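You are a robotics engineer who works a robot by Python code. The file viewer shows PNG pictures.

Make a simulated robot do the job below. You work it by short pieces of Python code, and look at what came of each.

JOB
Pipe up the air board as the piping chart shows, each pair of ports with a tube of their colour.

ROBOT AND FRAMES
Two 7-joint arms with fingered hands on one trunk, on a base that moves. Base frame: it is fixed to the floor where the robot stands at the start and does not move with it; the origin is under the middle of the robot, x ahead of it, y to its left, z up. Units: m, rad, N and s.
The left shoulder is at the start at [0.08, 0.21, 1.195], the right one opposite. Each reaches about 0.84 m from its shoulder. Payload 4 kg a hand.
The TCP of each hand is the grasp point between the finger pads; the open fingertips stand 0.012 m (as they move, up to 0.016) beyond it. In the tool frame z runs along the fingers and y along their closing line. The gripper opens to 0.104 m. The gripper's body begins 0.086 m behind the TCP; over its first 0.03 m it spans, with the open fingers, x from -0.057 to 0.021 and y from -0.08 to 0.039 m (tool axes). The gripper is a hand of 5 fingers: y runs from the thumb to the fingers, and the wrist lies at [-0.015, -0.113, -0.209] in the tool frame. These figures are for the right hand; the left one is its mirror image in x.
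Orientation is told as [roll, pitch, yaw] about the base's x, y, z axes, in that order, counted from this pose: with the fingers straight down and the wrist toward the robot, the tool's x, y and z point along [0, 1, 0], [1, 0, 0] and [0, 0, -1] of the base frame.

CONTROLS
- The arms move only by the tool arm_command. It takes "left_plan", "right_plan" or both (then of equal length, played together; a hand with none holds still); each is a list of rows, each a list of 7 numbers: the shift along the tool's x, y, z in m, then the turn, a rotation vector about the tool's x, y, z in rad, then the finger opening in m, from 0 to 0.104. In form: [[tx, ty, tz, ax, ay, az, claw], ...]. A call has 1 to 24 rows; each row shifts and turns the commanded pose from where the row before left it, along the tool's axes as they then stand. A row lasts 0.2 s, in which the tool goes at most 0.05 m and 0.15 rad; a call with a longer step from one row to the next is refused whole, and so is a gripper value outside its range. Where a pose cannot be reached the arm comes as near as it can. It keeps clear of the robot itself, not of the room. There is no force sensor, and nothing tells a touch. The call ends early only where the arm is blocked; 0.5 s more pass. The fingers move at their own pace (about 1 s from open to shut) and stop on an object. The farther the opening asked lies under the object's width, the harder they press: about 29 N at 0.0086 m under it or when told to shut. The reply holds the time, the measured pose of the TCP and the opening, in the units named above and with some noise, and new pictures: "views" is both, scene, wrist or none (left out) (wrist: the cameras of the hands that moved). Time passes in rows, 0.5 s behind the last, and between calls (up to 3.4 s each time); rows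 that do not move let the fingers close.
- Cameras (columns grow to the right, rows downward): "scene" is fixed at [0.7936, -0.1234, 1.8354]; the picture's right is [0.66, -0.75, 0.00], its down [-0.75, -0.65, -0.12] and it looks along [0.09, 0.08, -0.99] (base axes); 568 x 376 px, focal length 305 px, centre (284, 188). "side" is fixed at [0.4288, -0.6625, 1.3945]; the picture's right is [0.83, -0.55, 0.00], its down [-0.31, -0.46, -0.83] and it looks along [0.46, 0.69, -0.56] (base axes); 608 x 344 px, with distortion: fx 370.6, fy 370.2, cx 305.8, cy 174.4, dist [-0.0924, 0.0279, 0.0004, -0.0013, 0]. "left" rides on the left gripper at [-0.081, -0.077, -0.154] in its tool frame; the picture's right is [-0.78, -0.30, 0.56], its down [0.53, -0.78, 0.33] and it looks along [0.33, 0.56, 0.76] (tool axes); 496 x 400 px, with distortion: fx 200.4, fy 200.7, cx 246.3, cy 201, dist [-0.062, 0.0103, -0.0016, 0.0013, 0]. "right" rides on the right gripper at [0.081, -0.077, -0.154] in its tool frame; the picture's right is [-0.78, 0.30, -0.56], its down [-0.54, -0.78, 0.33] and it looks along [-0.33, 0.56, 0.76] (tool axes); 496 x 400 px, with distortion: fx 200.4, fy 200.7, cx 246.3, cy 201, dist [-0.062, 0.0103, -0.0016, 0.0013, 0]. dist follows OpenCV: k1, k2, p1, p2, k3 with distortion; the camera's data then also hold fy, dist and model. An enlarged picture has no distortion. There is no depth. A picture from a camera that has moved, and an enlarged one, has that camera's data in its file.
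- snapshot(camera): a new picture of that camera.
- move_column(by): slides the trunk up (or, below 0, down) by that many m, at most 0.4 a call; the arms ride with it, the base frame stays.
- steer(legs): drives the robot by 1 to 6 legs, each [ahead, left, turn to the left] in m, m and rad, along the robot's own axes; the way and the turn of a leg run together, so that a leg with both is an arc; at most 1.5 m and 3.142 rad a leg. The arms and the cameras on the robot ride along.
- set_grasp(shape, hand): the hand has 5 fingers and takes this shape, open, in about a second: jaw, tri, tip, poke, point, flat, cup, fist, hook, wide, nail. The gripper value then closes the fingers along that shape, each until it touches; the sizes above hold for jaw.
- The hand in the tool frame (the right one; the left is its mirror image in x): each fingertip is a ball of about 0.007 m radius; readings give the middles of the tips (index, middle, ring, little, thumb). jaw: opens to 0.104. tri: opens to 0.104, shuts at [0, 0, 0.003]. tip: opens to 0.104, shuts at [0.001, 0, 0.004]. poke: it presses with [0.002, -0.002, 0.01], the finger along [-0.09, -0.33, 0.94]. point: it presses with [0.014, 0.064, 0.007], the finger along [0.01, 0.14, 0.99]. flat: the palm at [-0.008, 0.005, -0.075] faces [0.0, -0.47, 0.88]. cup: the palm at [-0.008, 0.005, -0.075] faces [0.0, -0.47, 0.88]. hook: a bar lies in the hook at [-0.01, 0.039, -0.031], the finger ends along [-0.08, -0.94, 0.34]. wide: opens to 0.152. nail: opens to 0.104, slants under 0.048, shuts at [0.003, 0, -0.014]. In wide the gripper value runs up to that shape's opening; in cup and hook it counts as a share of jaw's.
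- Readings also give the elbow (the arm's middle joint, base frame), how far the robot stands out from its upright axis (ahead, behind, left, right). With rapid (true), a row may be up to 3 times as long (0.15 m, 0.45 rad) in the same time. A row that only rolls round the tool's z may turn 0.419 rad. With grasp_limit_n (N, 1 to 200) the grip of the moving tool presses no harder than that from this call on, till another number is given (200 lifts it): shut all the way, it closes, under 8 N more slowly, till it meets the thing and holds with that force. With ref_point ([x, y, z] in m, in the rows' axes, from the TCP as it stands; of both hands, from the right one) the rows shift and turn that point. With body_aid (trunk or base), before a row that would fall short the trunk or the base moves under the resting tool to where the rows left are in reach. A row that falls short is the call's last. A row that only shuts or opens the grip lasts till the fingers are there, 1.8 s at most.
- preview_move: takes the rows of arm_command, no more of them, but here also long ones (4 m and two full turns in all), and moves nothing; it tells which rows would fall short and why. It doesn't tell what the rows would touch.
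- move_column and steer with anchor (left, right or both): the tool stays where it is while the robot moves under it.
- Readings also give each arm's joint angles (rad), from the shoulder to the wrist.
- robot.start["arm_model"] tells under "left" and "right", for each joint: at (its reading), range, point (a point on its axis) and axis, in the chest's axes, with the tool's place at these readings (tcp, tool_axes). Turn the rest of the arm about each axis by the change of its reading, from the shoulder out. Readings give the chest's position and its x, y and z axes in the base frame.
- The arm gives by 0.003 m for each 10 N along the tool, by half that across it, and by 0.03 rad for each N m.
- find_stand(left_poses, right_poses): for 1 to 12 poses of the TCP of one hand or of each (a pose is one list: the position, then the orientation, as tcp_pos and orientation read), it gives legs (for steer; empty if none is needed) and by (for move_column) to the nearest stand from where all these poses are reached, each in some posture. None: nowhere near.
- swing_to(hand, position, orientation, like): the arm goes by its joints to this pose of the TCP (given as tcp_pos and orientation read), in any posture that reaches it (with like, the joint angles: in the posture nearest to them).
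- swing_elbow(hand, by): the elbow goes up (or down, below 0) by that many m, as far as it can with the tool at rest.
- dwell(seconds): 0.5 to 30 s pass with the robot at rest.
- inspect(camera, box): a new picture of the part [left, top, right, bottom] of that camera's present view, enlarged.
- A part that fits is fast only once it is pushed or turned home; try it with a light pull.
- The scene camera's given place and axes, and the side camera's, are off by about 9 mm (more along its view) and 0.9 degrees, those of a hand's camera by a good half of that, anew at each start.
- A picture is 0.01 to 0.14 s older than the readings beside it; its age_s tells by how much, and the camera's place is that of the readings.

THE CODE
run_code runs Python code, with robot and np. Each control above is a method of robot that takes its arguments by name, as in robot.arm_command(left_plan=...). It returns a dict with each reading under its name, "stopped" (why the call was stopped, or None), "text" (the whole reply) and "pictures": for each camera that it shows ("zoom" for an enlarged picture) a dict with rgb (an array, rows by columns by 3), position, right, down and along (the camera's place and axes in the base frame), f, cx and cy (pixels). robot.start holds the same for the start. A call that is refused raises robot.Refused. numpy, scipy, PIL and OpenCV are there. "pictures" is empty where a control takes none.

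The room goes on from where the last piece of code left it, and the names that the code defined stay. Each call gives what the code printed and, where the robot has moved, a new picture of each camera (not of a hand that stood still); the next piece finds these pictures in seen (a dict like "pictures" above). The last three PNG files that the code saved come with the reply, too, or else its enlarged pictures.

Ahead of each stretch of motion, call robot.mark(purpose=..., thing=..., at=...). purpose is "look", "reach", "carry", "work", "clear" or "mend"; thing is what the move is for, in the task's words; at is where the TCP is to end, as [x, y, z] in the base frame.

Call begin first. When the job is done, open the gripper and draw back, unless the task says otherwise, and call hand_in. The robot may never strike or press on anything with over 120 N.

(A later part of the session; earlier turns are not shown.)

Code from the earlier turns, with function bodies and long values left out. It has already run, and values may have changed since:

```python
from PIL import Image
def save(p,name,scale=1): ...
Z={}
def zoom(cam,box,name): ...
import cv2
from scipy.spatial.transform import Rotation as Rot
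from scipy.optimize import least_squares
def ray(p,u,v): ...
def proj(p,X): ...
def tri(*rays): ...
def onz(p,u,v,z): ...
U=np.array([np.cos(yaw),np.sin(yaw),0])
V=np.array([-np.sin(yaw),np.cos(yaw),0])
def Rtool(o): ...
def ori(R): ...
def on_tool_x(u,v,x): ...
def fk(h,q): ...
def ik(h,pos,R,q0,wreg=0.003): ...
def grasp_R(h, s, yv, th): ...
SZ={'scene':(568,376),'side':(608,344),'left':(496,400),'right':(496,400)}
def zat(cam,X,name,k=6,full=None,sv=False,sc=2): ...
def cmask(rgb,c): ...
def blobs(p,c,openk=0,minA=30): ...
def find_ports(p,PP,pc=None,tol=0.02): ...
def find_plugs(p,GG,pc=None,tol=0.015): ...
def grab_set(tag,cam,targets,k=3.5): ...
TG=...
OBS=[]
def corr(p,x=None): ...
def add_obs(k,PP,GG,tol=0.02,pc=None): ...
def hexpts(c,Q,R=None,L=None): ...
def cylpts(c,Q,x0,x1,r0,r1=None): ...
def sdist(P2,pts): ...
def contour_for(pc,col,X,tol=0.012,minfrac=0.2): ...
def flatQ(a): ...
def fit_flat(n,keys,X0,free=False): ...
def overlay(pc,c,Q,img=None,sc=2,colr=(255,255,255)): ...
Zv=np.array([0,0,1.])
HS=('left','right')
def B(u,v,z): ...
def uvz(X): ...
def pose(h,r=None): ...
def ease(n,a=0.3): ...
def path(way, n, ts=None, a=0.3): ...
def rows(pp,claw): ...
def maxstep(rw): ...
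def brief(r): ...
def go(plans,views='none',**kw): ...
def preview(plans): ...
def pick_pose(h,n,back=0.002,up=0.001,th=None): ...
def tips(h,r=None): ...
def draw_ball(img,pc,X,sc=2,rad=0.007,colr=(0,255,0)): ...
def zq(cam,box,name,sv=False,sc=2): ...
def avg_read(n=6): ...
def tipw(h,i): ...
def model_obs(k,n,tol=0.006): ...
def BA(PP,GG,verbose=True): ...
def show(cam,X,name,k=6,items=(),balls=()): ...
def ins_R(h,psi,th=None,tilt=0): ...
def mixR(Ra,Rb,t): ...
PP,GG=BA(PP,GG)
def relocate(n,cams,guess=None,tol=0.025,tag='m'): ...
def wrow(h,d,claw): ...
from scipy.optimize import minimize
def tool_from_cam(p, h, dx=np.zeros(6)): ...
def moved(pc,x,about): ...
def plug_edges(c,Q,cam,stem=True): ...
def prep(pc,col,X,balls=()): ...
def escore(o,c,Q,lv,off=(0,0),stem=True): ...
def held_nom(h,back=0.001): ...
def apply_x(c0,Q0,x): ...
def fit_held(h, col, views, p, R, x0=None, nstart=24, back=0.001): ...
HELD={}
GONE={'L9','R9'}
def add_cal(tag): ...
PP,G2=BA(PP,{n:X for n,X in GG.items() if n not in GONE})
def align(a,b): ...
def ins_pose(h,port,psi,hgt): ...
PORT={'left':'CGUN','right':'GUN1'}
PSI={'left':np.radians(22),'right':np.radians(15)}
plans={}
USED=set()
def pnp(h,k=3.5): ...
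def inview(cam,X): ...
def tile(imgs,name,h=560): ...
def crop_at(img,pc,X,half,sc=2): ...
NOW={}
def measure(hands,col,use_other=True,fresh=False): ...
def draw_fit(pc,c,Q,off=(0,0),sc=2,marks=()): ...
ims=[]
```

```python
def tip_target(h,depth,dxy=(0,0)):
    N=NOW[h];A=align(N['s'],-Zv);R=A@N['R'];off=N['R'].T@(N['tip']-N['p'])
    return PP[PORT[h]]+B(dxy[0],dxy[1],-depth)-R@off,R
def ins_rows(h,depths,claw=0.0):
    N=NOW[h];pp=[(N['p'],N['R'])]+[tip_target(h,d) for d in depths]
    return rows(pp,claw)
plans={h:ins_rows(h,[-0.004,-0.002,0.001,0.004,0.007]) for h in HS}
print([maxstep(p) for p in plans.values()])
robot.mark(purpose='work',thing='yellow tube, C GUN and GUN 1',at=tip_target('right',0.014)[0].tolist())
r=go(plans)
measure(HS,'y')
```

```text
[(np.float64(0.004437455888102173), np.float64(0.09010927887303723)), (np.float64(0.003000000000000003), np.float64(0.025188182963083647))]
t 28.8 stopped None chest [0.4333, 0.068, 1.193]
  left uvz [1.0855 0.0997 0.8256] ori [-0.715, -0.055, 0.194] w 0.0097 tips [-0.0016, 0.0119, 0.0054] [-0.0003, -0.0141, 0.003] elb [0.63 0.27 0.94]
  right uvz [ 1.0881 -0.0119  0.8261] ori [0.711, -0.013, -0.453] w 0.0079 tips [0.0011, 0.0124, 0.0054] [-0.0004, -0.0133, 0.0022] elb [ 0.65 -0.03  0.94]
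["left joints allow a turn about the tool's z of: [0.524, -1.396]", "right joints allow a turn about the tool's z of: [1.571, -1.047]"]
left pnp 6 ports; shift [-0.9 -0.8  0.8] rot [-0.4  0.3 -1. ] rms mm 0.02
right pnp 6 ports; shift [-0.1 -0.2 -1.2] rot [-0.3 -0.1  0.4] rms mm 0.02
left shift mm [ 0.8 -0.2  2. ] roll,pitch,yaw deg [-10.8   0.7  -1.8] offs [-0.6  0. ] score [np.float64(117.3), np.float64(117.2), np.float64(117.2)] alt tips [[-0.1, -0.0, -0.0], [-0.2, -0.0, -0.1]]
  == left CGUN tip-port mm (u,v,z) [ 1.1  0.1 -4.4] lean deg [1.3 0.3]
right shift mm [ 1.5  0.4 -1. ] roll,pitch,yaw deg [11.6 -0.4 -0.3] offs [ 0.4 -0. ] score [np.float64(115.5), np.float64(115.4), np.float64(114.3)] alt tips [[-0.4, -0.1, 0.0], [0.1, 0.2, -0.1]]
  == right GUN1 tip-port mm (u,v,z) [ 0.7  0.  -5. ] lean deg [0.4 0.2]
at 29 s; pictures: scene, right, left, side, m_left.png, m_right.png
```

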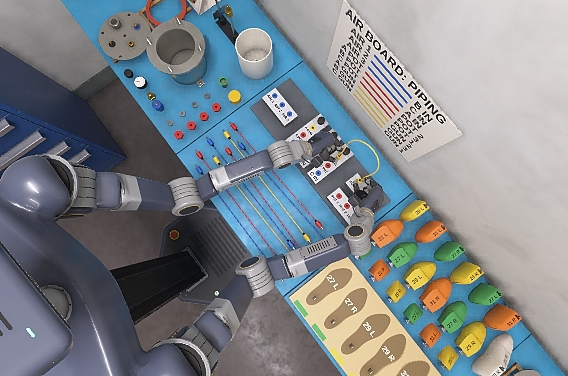

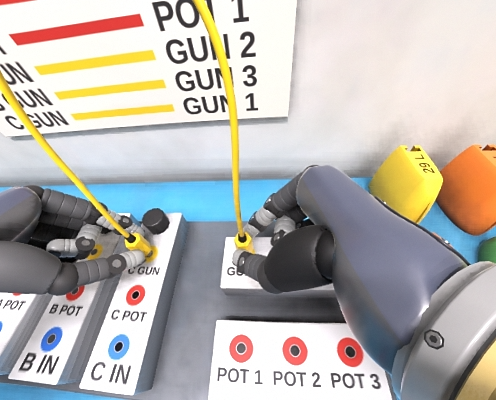

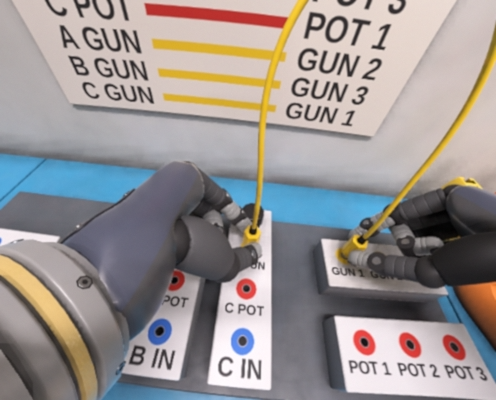

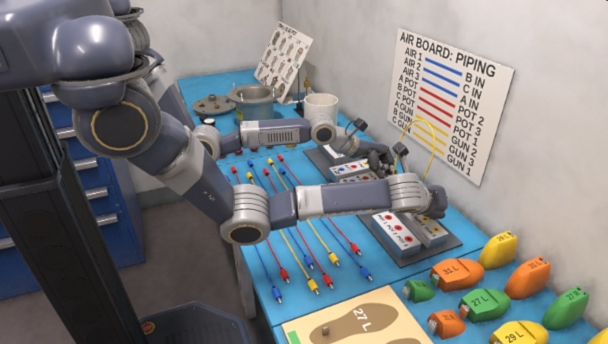

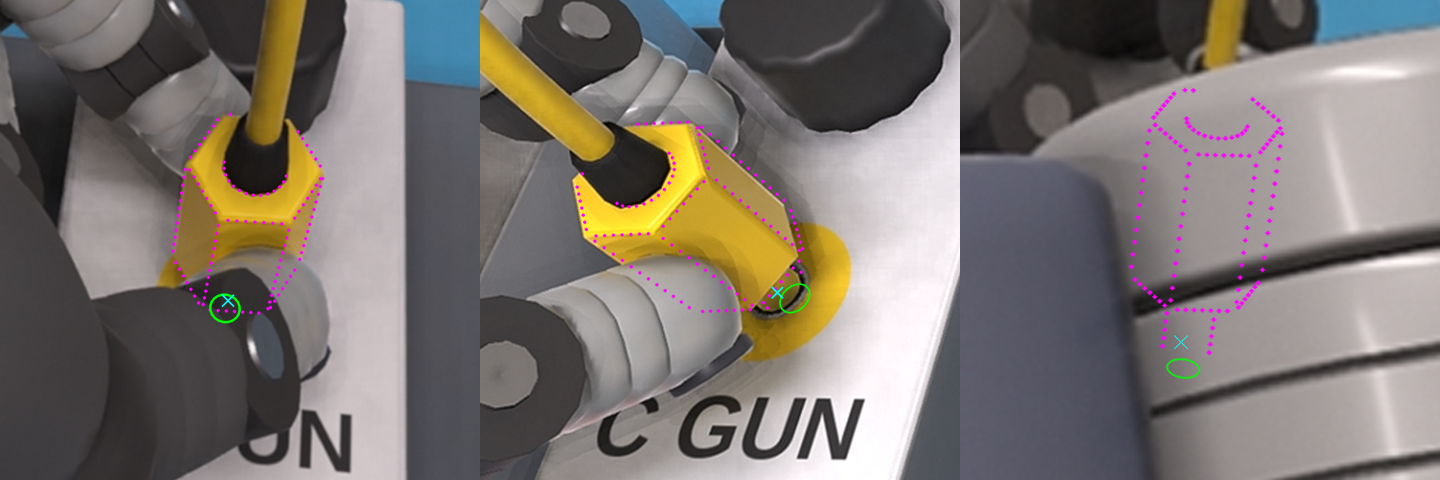

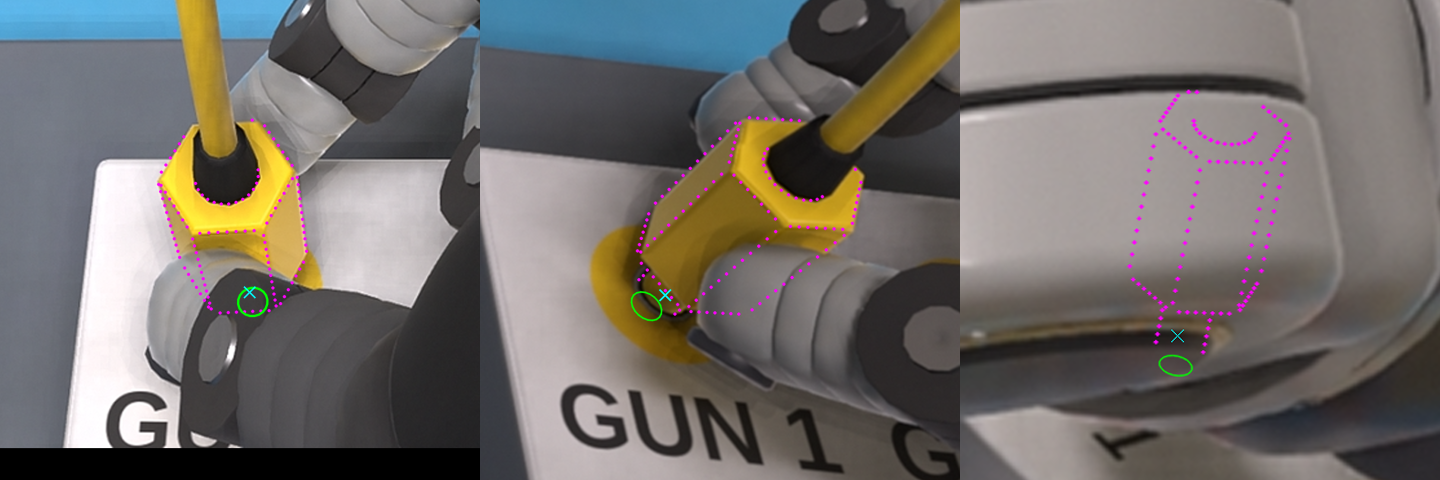

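```python
def vrows(h,dz,claw=0.0):
    R=NOW[h]['R'];return [[float(v) for v in np.r_[R.T@(d*Zv),0,0,0,claw]] for d in dz]
r=go({h:vrows(h,[-0.003,-0.003,-0.003,-0.002,0]) for h in HS})
measure(HS,'y')
```

```text
t 30.3 stopped None chest [0.431, 0.0688, 1.195]
  left uvz [1.0843 0.1006 0.815 ] ori [-0.716, -0.056, 0.192] w 0.0111 tips [-0.0007, 0.0105, 0.0032] [0.0003, -0.0126, 0.0019] elb [0.63 0.27 0.94]
  right uvz [ 1.0885 -0.0114  0.8182] ori [0.716, -0.015, -0.454] w 0.0072 tips [0.0011, 0.0124, 0.0054] [0.0005, -0.0128, 0.0029] elb [ 0.65 -0.03  0.94]
["left joints allow a turn about the tool's z of: [0.349, -1.396]", "right joints allow a turn about the tool's z of: [1.571, -1.047]"]
left pnp 6 ports; shift [-0.4  0.3 -0.2] rot [ 0.8 -0.1 -1.5] rms mm 0.1
right pnp 6 ports; shift [1.2 0.5 0.7] rot [-0.7  0.1  1.1] rms mm 0.14
left shift mm [-0.9 -0.1  0.4] roll,pitch,yaw deg [-23.9  -1.   -0.7] offs [-0.5 -1.3] score [np.float64(58.3), np.float64(53.4), np.float64(53.4)] alt tips [[0.3, 2.1, 0.5], [0.3, 2.2, 0.5]]
  == left CGUN tip-port mm (u,v,z) [  0.7   1.4 -13.7] lean deg [ 3.1 -0.9]
right shift mm [ 0.1  0.8 -1.4] roll,pitch,yaw deg [14.9 -2.5 -1.7] offs [ 0.7 -0.1] score [np.float64(117.2), np.float64(117.2), np.float64(116.5)] alt tips [[0.0, 0.0, 0.0], [0.4, 0.2, -0.1]]
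  == right GUN1 tip-port mm (u,v,z) [  1.1  -0.  -10.3] lean deg [-1.2 -1.2]
at 30 s; pictures: scene, right, left, side, m_left.png, m_right.png
```

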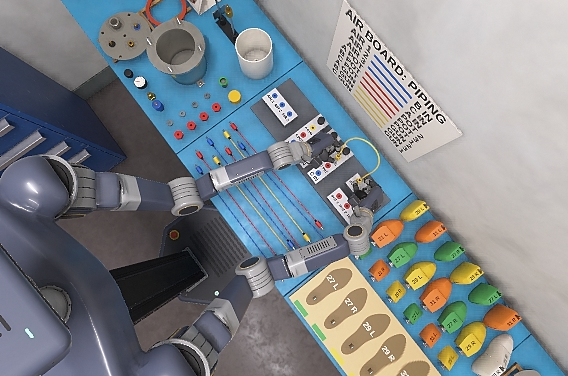

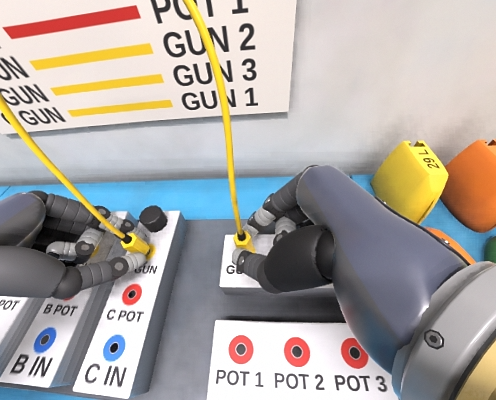

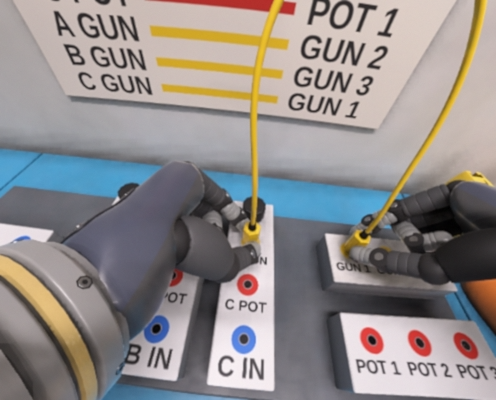

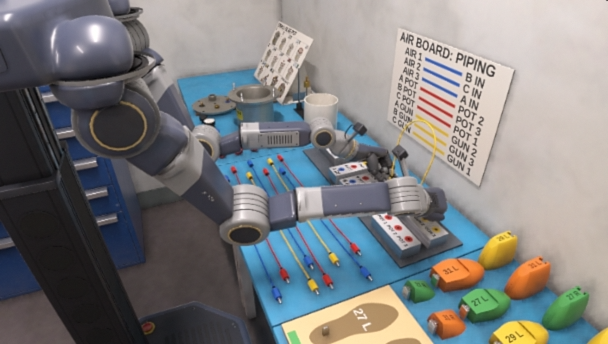

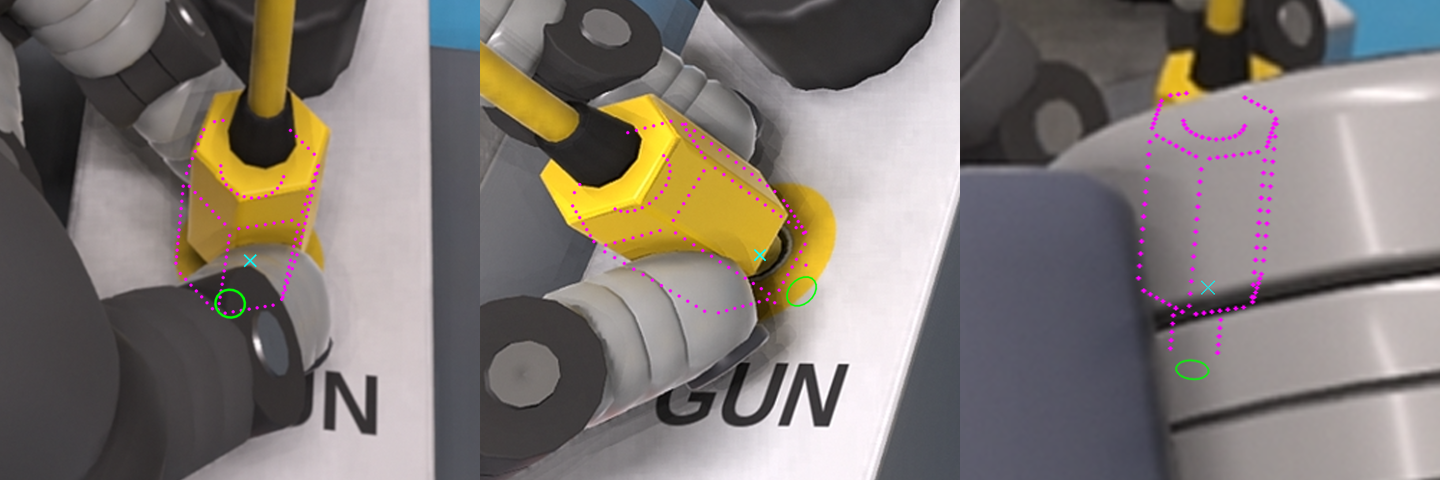

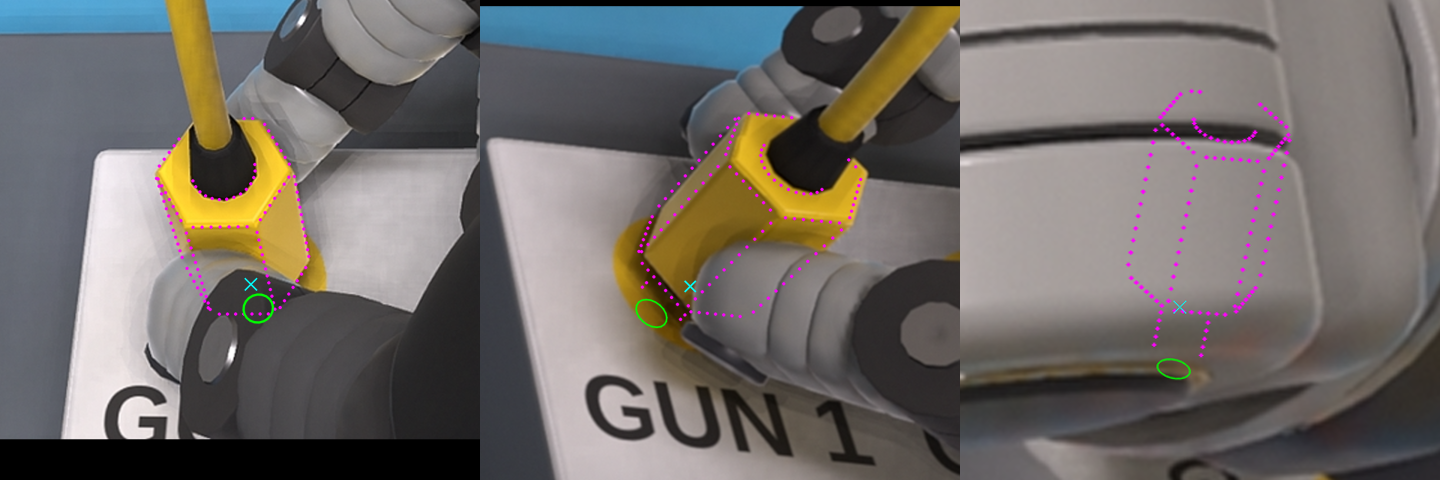

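```python
def port_x(port,x):
    # x: du,dv at the mouth, depth, roll, lean u, lean v
    s=B(np.tan(x[4]),np.tan(x[5]),-1);s/=np.linalg.norm(s);Q=align(-Zv,s)@np.stack([-Zv,U,np.cross(-Zv,U)],1)@Rot.from_rotvec([x[3],0,0]).as_matrix()
    return PP[port]+B(x[0],x[1],0)+s*(x[2]-0.026),Q
def fit_port(port,col,views,d0=0.010,dsd=0.004,lsd=0.08,N=1200,quiet=False):
    O=[prep(v,col,PP[port]+0.015*Zv) for v in views];n=len(O)
    sd=np.r_[0.0006,0.0006,0.01,10,0.15,0.15,[0.0004]*(2*n)];sc=np.r_[[0.001]*3,0.15,0.05,0.05,[0.001]*(2*n)];mu=np.zeros(len(sd));mu[2]=d0
    def cost(y,lv):
        x=y*sc;c,Q=port_x(port,x)
        return -sum(escore(o,c,Q,lv,x[6+2*i:8+2*i],stem=False) for i,o in enumerate(O))+0.7*np.sum(((x-mu)/sd)**2)
    rg=np.random.default_rng(1);C=[]
    for i in range(N):
        y=(mu+rg.normal(size=len(sc))*np.r_[0.0003,0.0003,dsd,0,lsd,lsd,[0]*(2*n)])/sc;y[3]=rg.uniform(-3.5,3.5);C.append((cost(y,0),y))
    C.sort(key=lambda t:t[0])
    def nm(y,lv,st,it): return minimize(cost,y,args=(lv,),method='Nelder-Mead',options=dict(initial_simplex=np.vstack([y,y+st*np.eye(len(y))]),maxfev=it,xatol=0.02,fatol=0.02,adaptive=True))
    S=sorted([nm(y,0,0.7,300) for _,y in C[:6]],key=lambda s:s.fun)
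    S=sorted([nm(nm(s.x,1,0.4,400).x,1,0.25,400) for s in S[:2]],key=lambda s:s.fun)
    x=S[0].x*sc;c,Q=port_x(port,x)
    print('  ##',port,'off mm',(x[:2]*1e3).round(1),'depth',round(x[2]*1e3,1),'lean',np.degrees(x[4:6]).round(1),'roll',round(np.degrees(x[3])),'offs',(x[6:]*1e3).round(1),'score',[round(float(-s.fun)) for s in S],'alt depth',round(S[1].x[2],1))
    return c,Q,x
def port_views(port,cams,PN,k=6):
    out=[]
    for cam in cams:
        X=PP[port]+0.014*Zv;f=inview(cam,X)
        if f is None: continue
        v=corr(zat(cam,X,'pv',k=k,full=f));out.append(moved(v,*PN[cam][:2]) if cam in PN else v)
    return out
def check(ports,col,cams=('left','right'),show_cams=(),name='k',**kw):
    PN={h:pnp(h) for h in HS if h in cams or h in show_cams};out={}
    for i,port in enumerate(ports):
        vs=port_views(port,cams,PN);c,Q,x=fit_port(port,col,vs,**kw);out[port]=(c,Q,x)
        tile([crop_at(draw_fit(v,c,Q,marks=[PP[port]],sc=3),v,c,0.028,3) for v in vs+port_views(port,show_cams,PN)],f'{name}{i}.png',520)
    return out,PN
FP,PN=check(['CGUN','GUN1'],'y',d0=0.007)
```

```text
left pnp 6 ports; shift [-0.4  0.3 -0.2] rot [ 0.8 -0.1 -1.5] rms mm 0.1
right pnp 6 ports; shift [1.2 0.5 0.7] rot [-0.7  0.1  1.1] rms mm 0.14
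  ## CGUN off mm [0.3 0.4] depth 7.3 lean [ 3.1 -2.4] roll 14 offs [ 0.1 -0.1 -0.2 -0.1] score [129, 129] alt depth 7.3
  ## GUN1 off mm [ 0.7 -0. ] depth 9.7 lean [-1.6 -1.2] roll -30 offs [ 0.  -0.1 -0.1  0. ] score [116, 116] alt depth 9.7
at 30 s; pictures: k0.png, k1.png
```

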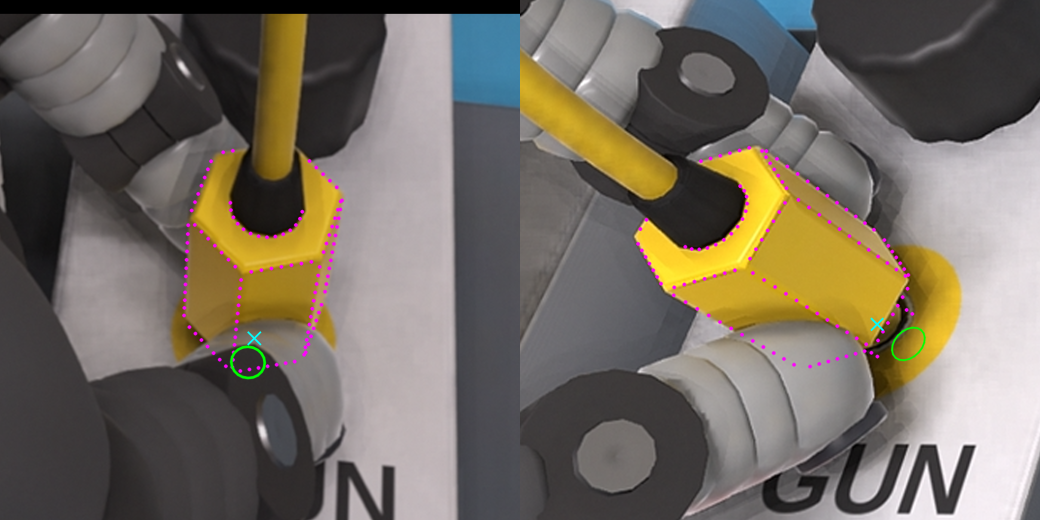

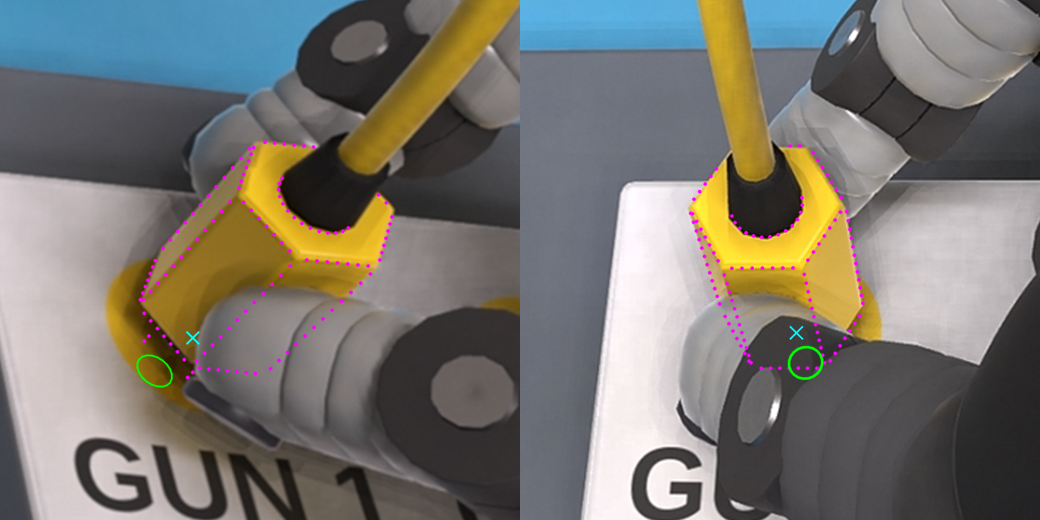

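```python
robot.mark(purpose='work',thing='yellow tube, GUN 1',at=tip_target('right',0.014)[0].tolist())
r=go({'right':vrows('right',[0,0,-0.002,-0.002,0])},grasp_limit_n=18)
FP,PN=check(['GUN1'],'y',d0=0.012)
```

```text
t 31.4 stopped None chest [0.4311, 0.0687, 1.1946]
  left uvz [1.0839 0.1007 0.815 ] ori [-0.716, -0.056, 0.192] w 0.011 tips [-0.0007, 0.0105, 0.0032] [0.0003, -0.0126, 0.0019] elb [0.63 0.27 0.94]
  right uvz [ 1.0891 -0.0122  0.8178] ori [0.715, -0.02, -0.454] w 0.0069 tips [0.0012, 0.0116, 0.0045] [0.0021, -0.0114, 0.0028] elb [ 0.65 -0.03  0.94]
["right joints allow a turn about the tool's z of: [1.571, -1.047]"]
left pnp 6 ports; shift [-0.3  0.3 -0.1] rot [ 0.7 -0.1 -1.5] rms mm 0.11
right pnp 6 ports; shift [ 0.2 -0.5 -0. ] rot [-0.8  0.1  1.5] rms mm 0.13
  ## GUN1 off mm [ 0.8 -0.1] depth 10.3 lean [-2.9 -0.8] roll 34 offs [ 0.2 -0.1 -0.  -0. ] score [113, 113] alt depth 9.9
at 31 s; pictures: scene, side, k0.png
```

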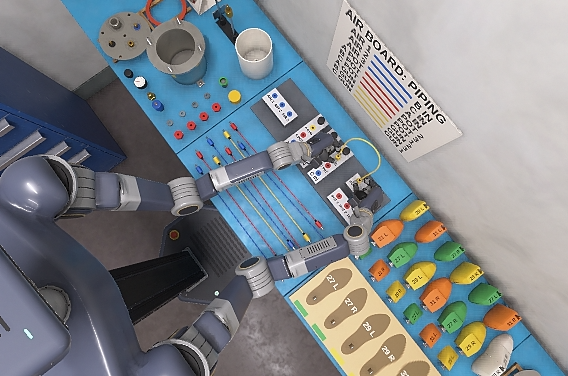

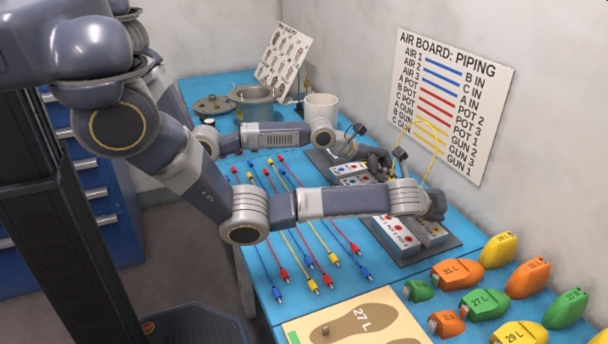

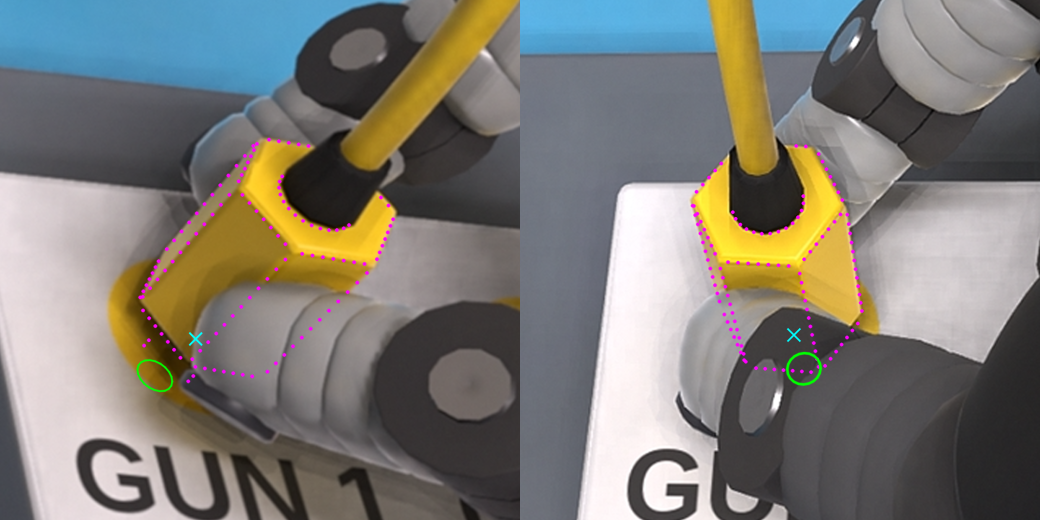

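```python
show('side',pose('right')[0]-0.03*V,'a',5)
show('left',pose('right')[0]-0.02*V,'b',3)
show('scene',pose('right')[0]-0.05*V,'c',4)
print(r['text'])
```

```text
t: 31.4
left_tcp_pos: [1.0831, -0.1091, 0.815]
left_orientation: [-0.716, -0.056, 0.192]
left_gripper_width: 0.011
left_shape: tip
left_fingertips: [[-0.0007, 0.0105, 0.0032], [0.0087, -0.0017, -0.0582], [0.0255, -0.0054, -0.0644], [0.0367, -0.0057, -0.0711], [0.0003, -0.0126, 0.0019]]
left_joint angles: [-0.541, 0.635, 0.328, 0.944, -0.154, -0.586, 0.871]
left_elbow: [0.6652, 0.1437, 0.943]
right_tcp_pos: [1.0665, -0.2209, 0.8178]
right_orientation: [0.715, -0.02, -0.454]
right_gripper_width: 0.0069
right_shape: tip
right_fingertips: [[0.0012, 0.0116, 0.0045], [-0.0084, -0.0023, -0.0588], [-0.0246, -0.0042, -0.0656], [-0.0365, -0.0054, -0.0704], [0.0021, -0.0114, 0.0028]]
right_joint angles: [-0.099, 0.639, 0.475, 0.99, 0.466, -0.932, -0.042]
right_elbow: [0.6341, -0.1561, 0.9426]
right joints allow a turn about the tool's z of: [1.571, -1.047]
trunk travel left (down, up): [-0.57, 0.27]
robot x, y, heading: [0.4315, 0.069, -0.191]
stands out: [0.713, 0.27, 0.298, 0.335]
chest position: [0.4311, 0.0687, 1.1946]
chest axes: [[0.9815, -0.1916, -0.0008], [0.1916, 0.9815, 0.0002], [0.0008, -0.0003, 1.0]]
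at 31 s; pictures: a.png, b.png, c.png
```

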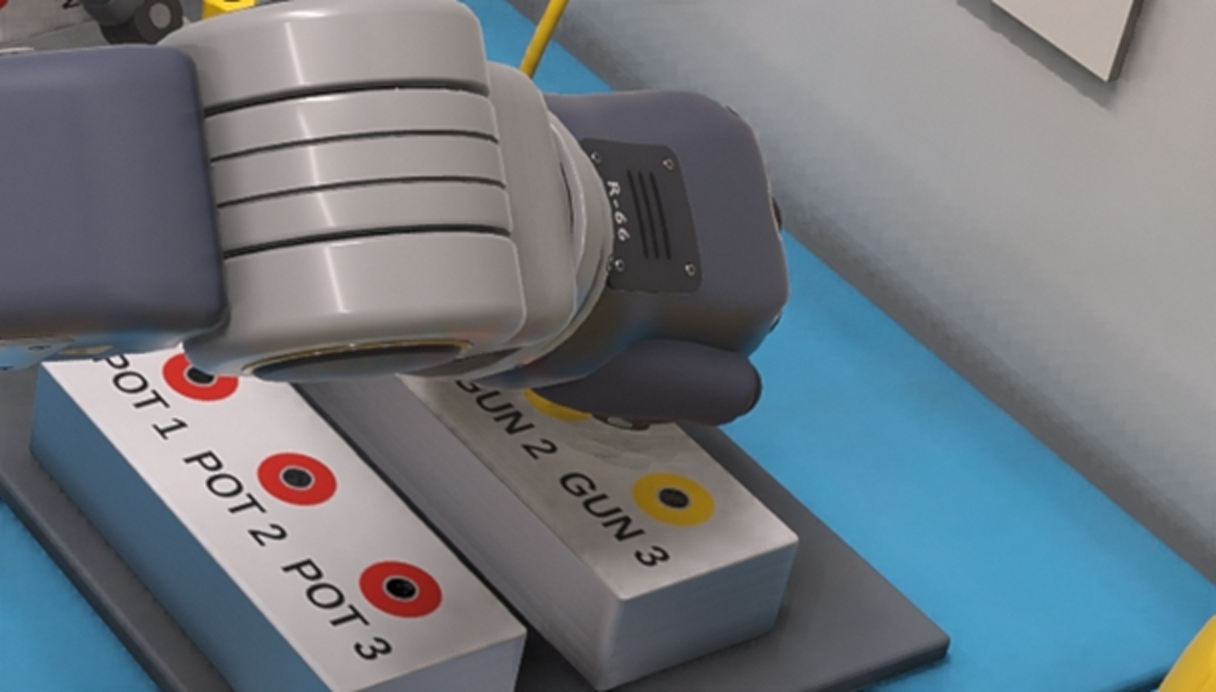

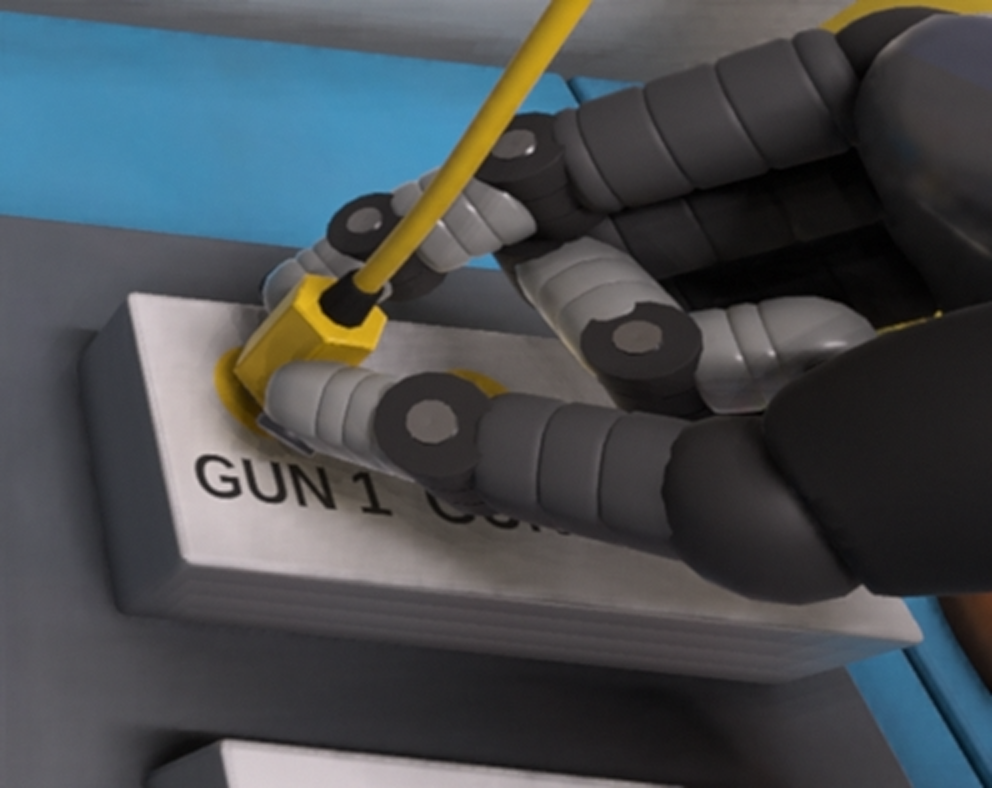

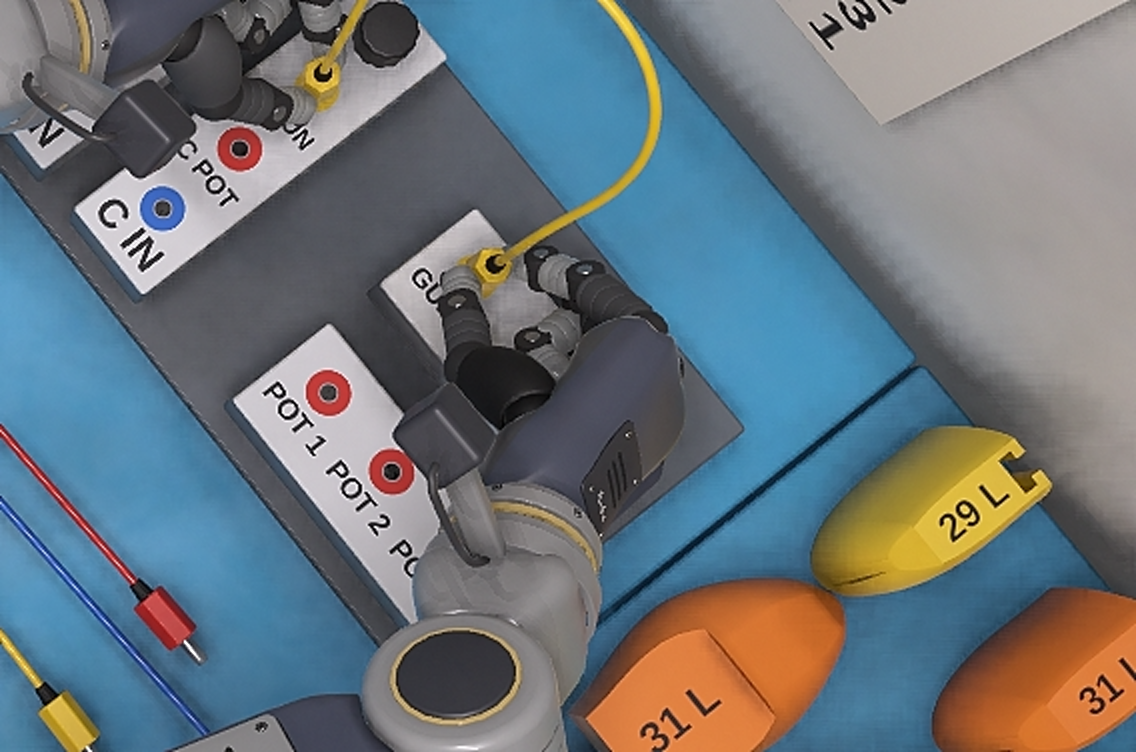

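```python
pE=B(1.0092,-0.0414,0.9517);RE=Rtool([0.366,0.409,-0.426]);pc=corr(zat('side',pE,'tmp'))
def otx(u,v,x):
    o,d=ray(pc,u/2,v/2);o=RE.T@(o-pE);d=RE.T@d;return o+d*(x-o[0])/d[0]
pN,RN=pose('right')
for nm_,u,v,x in [('lit PIP',811,432,-0.053),('lit DIP',743,345,-0.048),('lit MCP',1000,315,-0.05),('idx DIP',675,345,-0.005),('thumb nail',436,335,0),('thumb IP',522,282,-0.007)]:
    t=otx(u,v,x);print(nm_,t,'now uvz',uvz(pN+RN@t))
for h in HS:
    q=np.array(r[h+'_joint angles']);P,Q,_=fk(h,q);A=np.array(r['chest axes']).T
    print(h,uvz(np.array(r['chest position'])+A@P),uvz(pose(h)[0]))
pc=corr(zat('side',pN-0.05*V,'tmp'))
img=cv2.resize(np.asarray(pc['rgb']).astype(np.uint8),None,fx=2,fy=2,interpolation=cv2.INTER_CUBIC)
draw_ball(img,pc,pN+RN@otx(811,432,-0.053)) if False else None
Image.fromarray(img).save('a.png')
```

```text
lit PIP [-0.053   0.0077 -0.046 ] now uvz [ 1.0784 -0.0821  0.818 ]
lit DIP [-0.048  -0.0138 -0.0561] now uvz [ 1.0567 -0.0792  0.8284]
lit MCP [-0.05    0.018  -0.0821] now uvz [ 1.0823 -0.1052  0.8474]
idx DIP [-0.005   0.0198 -0.0095] now uvz [ 1.1055 -0.027   0.8221]
thumb nail [ 0.     -0.018   0.0112] now uvz [ 1.0738 -0.0006  0.809 ]
thumb IP [-0.007  -0.0197 -0.0152] now uvz [ 1.0659 -0.0219  0.8243]
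left [1.0829 0.1008 0.8158] [1.0839 0.1007 0.815 ]
right [ 1.0877 -0.0131  0.8187] [ 1.0891 -0.0122  0.8178]
at 31 s; pictures: a.png
```

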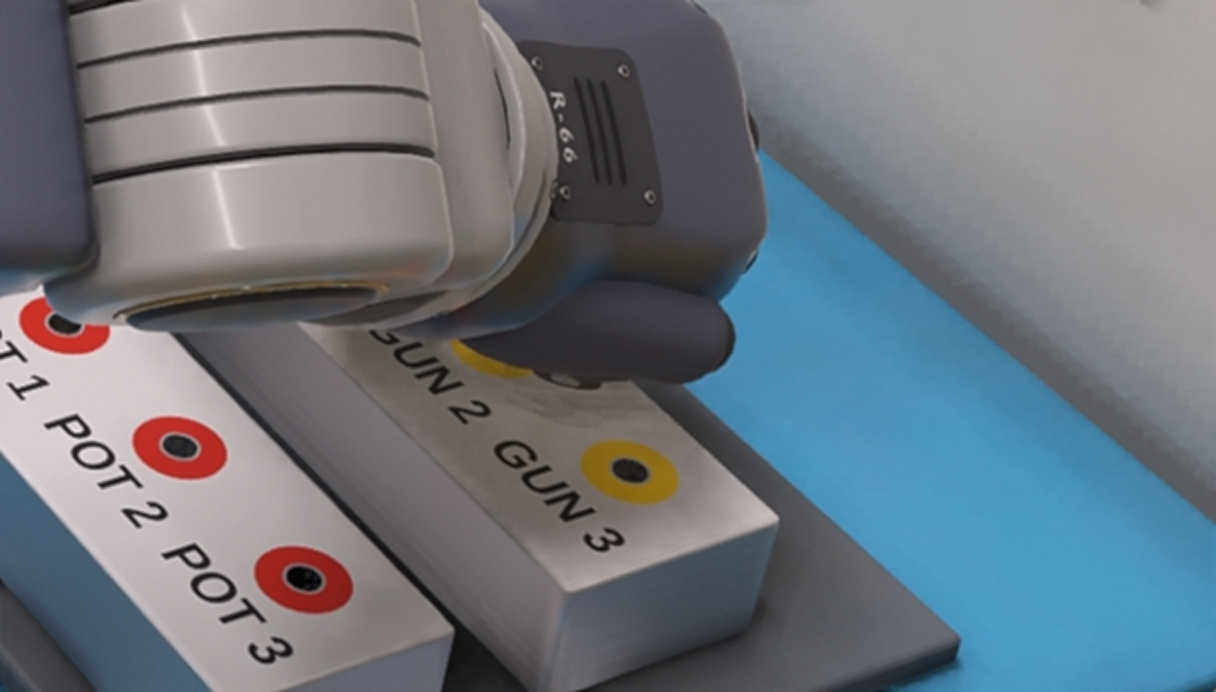

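```python
def wrows(h,ds,claw=0.0):
    R=pose(h)[1];claw=np.broadcast_to(claw,(len(ds),));return [[float(v) for v in np.r_[R.T@B(*d),0,0,0,c]] for d,c in zip(ds,claw)]
r=go({'right':wrows('right',[(-0.001,0,0),(0,0.0004,-0.0025),(0,0.0004,-0.0025),(0,0,0)])},grasp_limit_n=25)
FP,PN=check(['GUN1'],'y',d0=0.012)
```

```text
t 32.4 stopped None chest [0.4313, 0.0685, 1.1945]
  left uvz [1.084  0.1006 0.8149] ori [-0.716, -0.056, 0.192] w 0.011 tips [-0.0007, 0.0105, 0.0032] [0.0003, -0.0126, 0.0019] elb [0.63 0.27 0.94]
  right uvz [ 1.0871 -0.0115  0.8135] ori [0.716, -0.021, -0.456] w 0.0061 tips [0.0012, 0.0116, 0.0045] [0.0027, -0.0106, 0.0025] elb [ 0.65 -0.03  0.94]
["right joints allow a turn about the tool's z of: [1.571, -1.047]"]
left pnp 6 ports; shift [-0.3  0.4 -0.1] rot [ 0.8 -0.1 -1.5] rms mm 0.11
right pnp 6 ports; shift [-0.8 -0.2 -0.2] rot [-0.9  0.1  1.3] rms mm 0.29
  ## GUN1 off mm [0.5 0. ] depth 14.1 lean [-2.4 -0.3] roll -24 offs [-0.  -0.   0.1 -0.2] score [107, 106] alt depth 14.1
at 32 s; pictures: scene, right, side, k0.png
```

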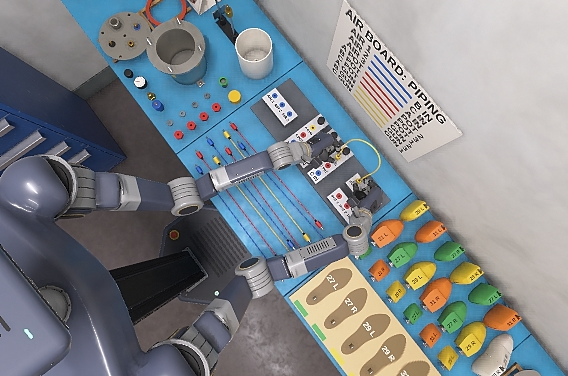

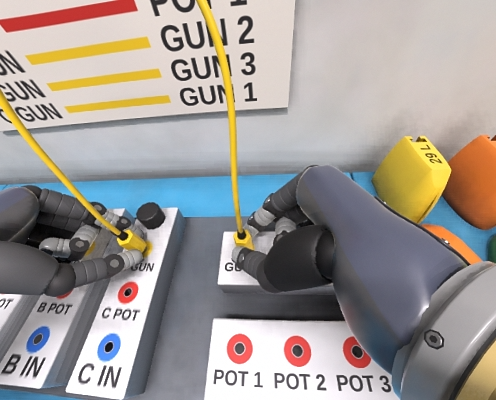

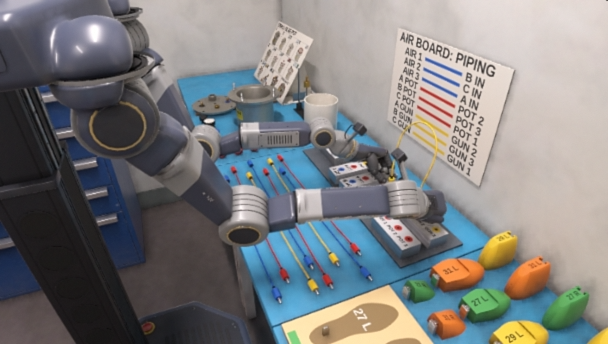

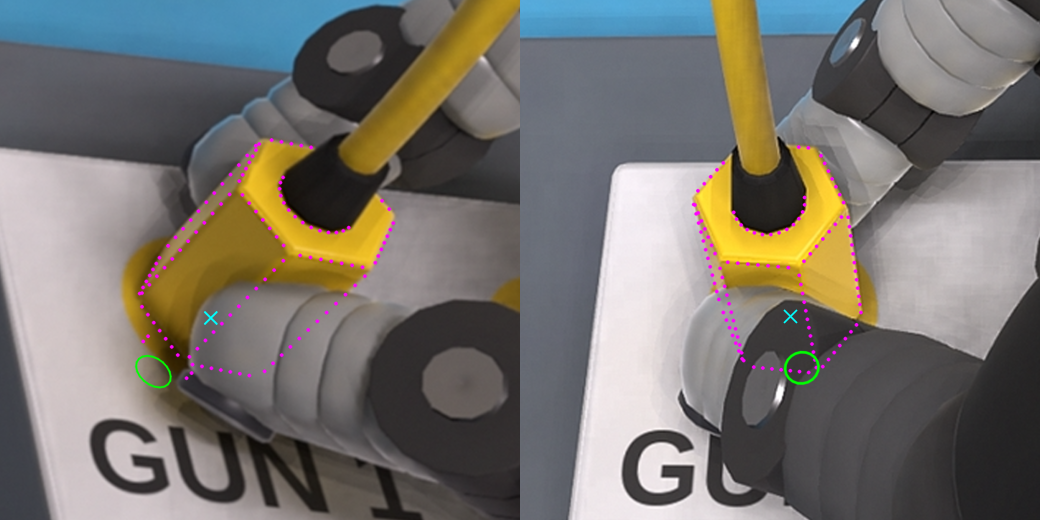

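```python
robot.mark(purpose='mend',thing='yellow tube, C GUN',at=(pose('left')[0]+0.01*Zv).tolist())
pl=wrows('left',[(0,0,0),(0.0005,-0.0005,0.005),(0.0005,-0.0005,0.005),(0,0,0),(0,0,0)],[0.021,0.021,0.021,0.021,0.0])
pr=wrows('right',[(0,0,0.003),(0,-0.0004,0.003),(0,-0.0004,0.003),(0,0,0.003),(0,0,0)],0.0)
r=go({'left':pl,'right':pr},grasp_limit_n=22)
FP,PN=check(['CGUN'],'y',d0=0.007)
FP2,PN=check(['GUN1'],'y',d0=0.013,name='kk')
```

```text
t 34.8 stopped None chest [0.4341, 0.0673, 1.1943]
  left uvz [1.0859 0.1001 0.824 ] ori [-0.713, -0.054, 0.191] w 0.0081 tips [-0.0005, 0.0105, 0.0038] [0.0008, -0.0113, 0.0029] elb [0.62 0.27 0.94]
  right uvz [ 1.0871 -0.0101  0.8164] ori [0.711, -0.009, -0.452] w 0.007 tips [0.0015, 0.0119, 0.005] [-0.0012, -0.0104, 0.0019] elb [ 0.65 -0.03  0.94]
["left joints allow a turn about the tool's z of: [0.524, -1.396]", "right joints allow a turn about the tool's z of: [1.571, -1.047]"]
left pnp 6 ports; shift [-0.1 -0.5 -0.5] rot [-0.3  0.  -0.2] rms mm 0.04
right pnp 6 ports; shift [1.9 0.2 0.4] rot [-0.5  0.1 -0.1] rms mm 0.25
  ## CGUN off mm [0.3 0.3] depth 7.4 lean [ 1.5 -4.4] roll 13 offs [ 0.  -0.1 -0.2 -0.1] score [109, 109] alt depth 7.3
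left pnp 6 ports; shift [-0.1 -0.5 -0.5] rot [-0.4  0.  -0.2] rms mm 0.05
right pnp 6 ports; shift [1.9 0.2 0.4] rot [-0.5  0.1 -0.1] rms mm 0.25
  ## GUN1 off mm [ 0.3 -0.2] depth 14.0 lean [0.8 2. ] roll 31 offs [ 0.1  0.1 -0.  -0.1] score [110, 110] alt depth 13.9
at 35 s; pictures: scene, right, left, side, k0.png, kk0.png
```

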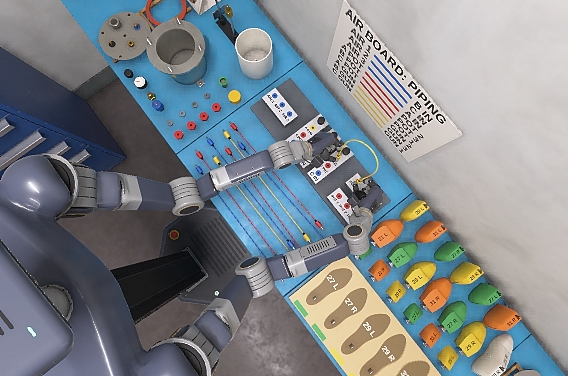

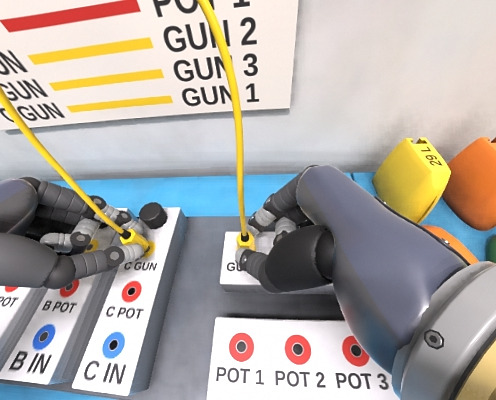

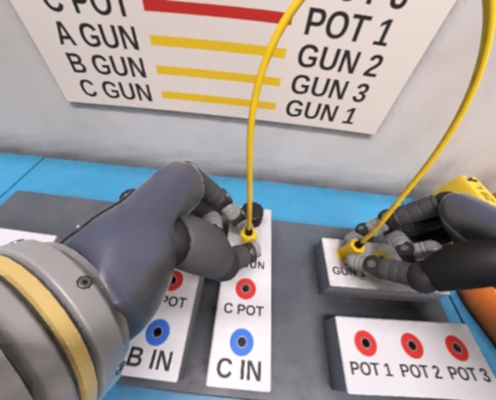

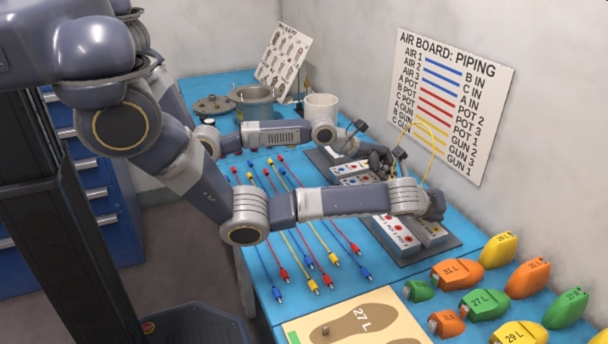

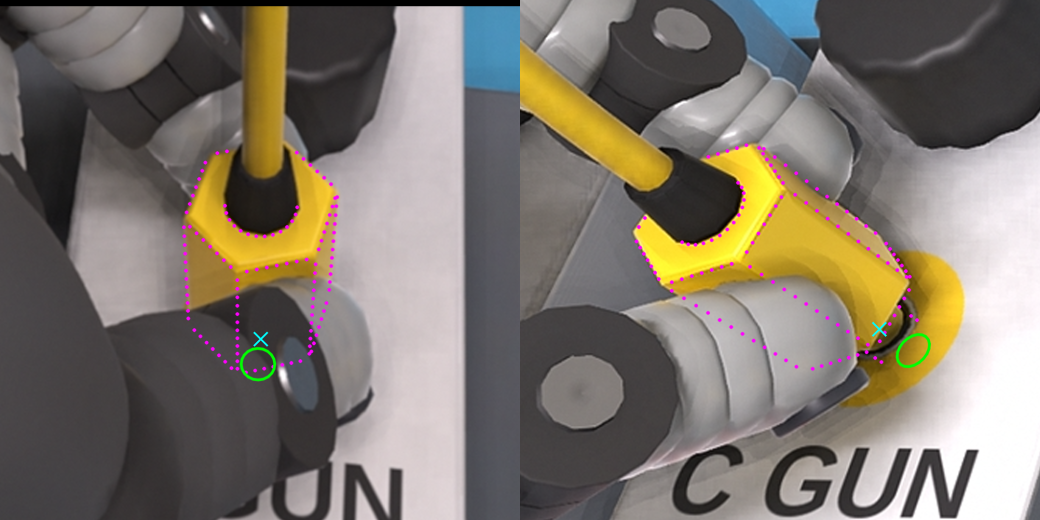

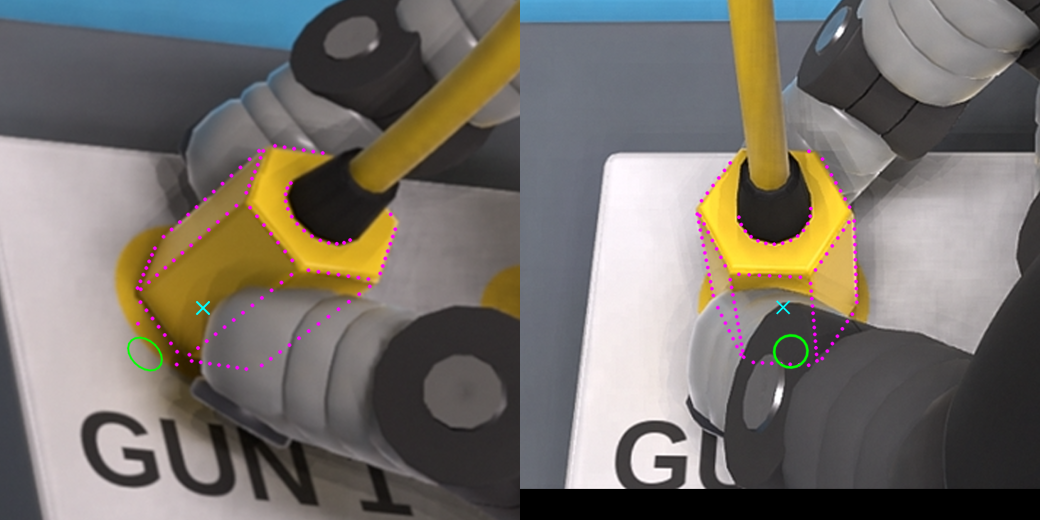

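```python
robot.mark(purpose='work',thing='yellow tube, C GUN',at=(pose('left')[0]-0.008*Zv).tolist())
pl=wrows('left',[(0.0004,-0.0015,-0.001),(0,0,-0.004),(0,-0.0002,-0.004),(0,-0.0002,-0.004),(0,0,-0.003),(0,0,0)],0.0)
pr=wrows('right',[(0,0,-0.001)]+[(0,0,0)]*5,[0.021]*6)
r=go({'left':pl,'right':pr},grasp_limit_n=25)
FP,PN=check(['CGUN'],'y',d0=0.012)
```

```text
t 37.9 stopped None chest [0.4322, 0.0686, 1.195]
  left uvz [1.0885 0.099  0.8182] ori [-0.725, -0.066, 0.195] w 0.0079 tips [-0.0005, 0.0105, 0.0038] [-0.0019, -0.0121, 0.0027] elb [0.62 0.27 0.95]
  right uvz [ 1.0867 -0.0105  0.816 ] ori [0.71, -0.011, -0.453] w 0.0202 tips [-0.0001, 0.0176, 0.0038] [-0.0005, -0.0175, 0.0034] elb [ 0.65 -0.03  0.94]
["left joints allow a turn about the tool's z of: [0.349, -1.222]", "right joints allow a turn about the tool's z of: [1.571, -1.047]"]
left pnp 7 ports; shift [ 0.5 -0.8  0.7] rot [ 0.   0.1 -0.8] rms mm 0.16
right pnp 6 ports; shift [1.9 0.2 0.4] rot [-0.4  0.1  0. ] rms mm 0.25
  ## CGUN off mm [0.6 0. ] depth 10.4 lean [-3.6  0.7] roll 10 offs [ 0.3 -0.3  0.  -0.2] score [115, 115] alt depth 10.4
at 38 s; pictures: scene, right, left, side, k0.png
```

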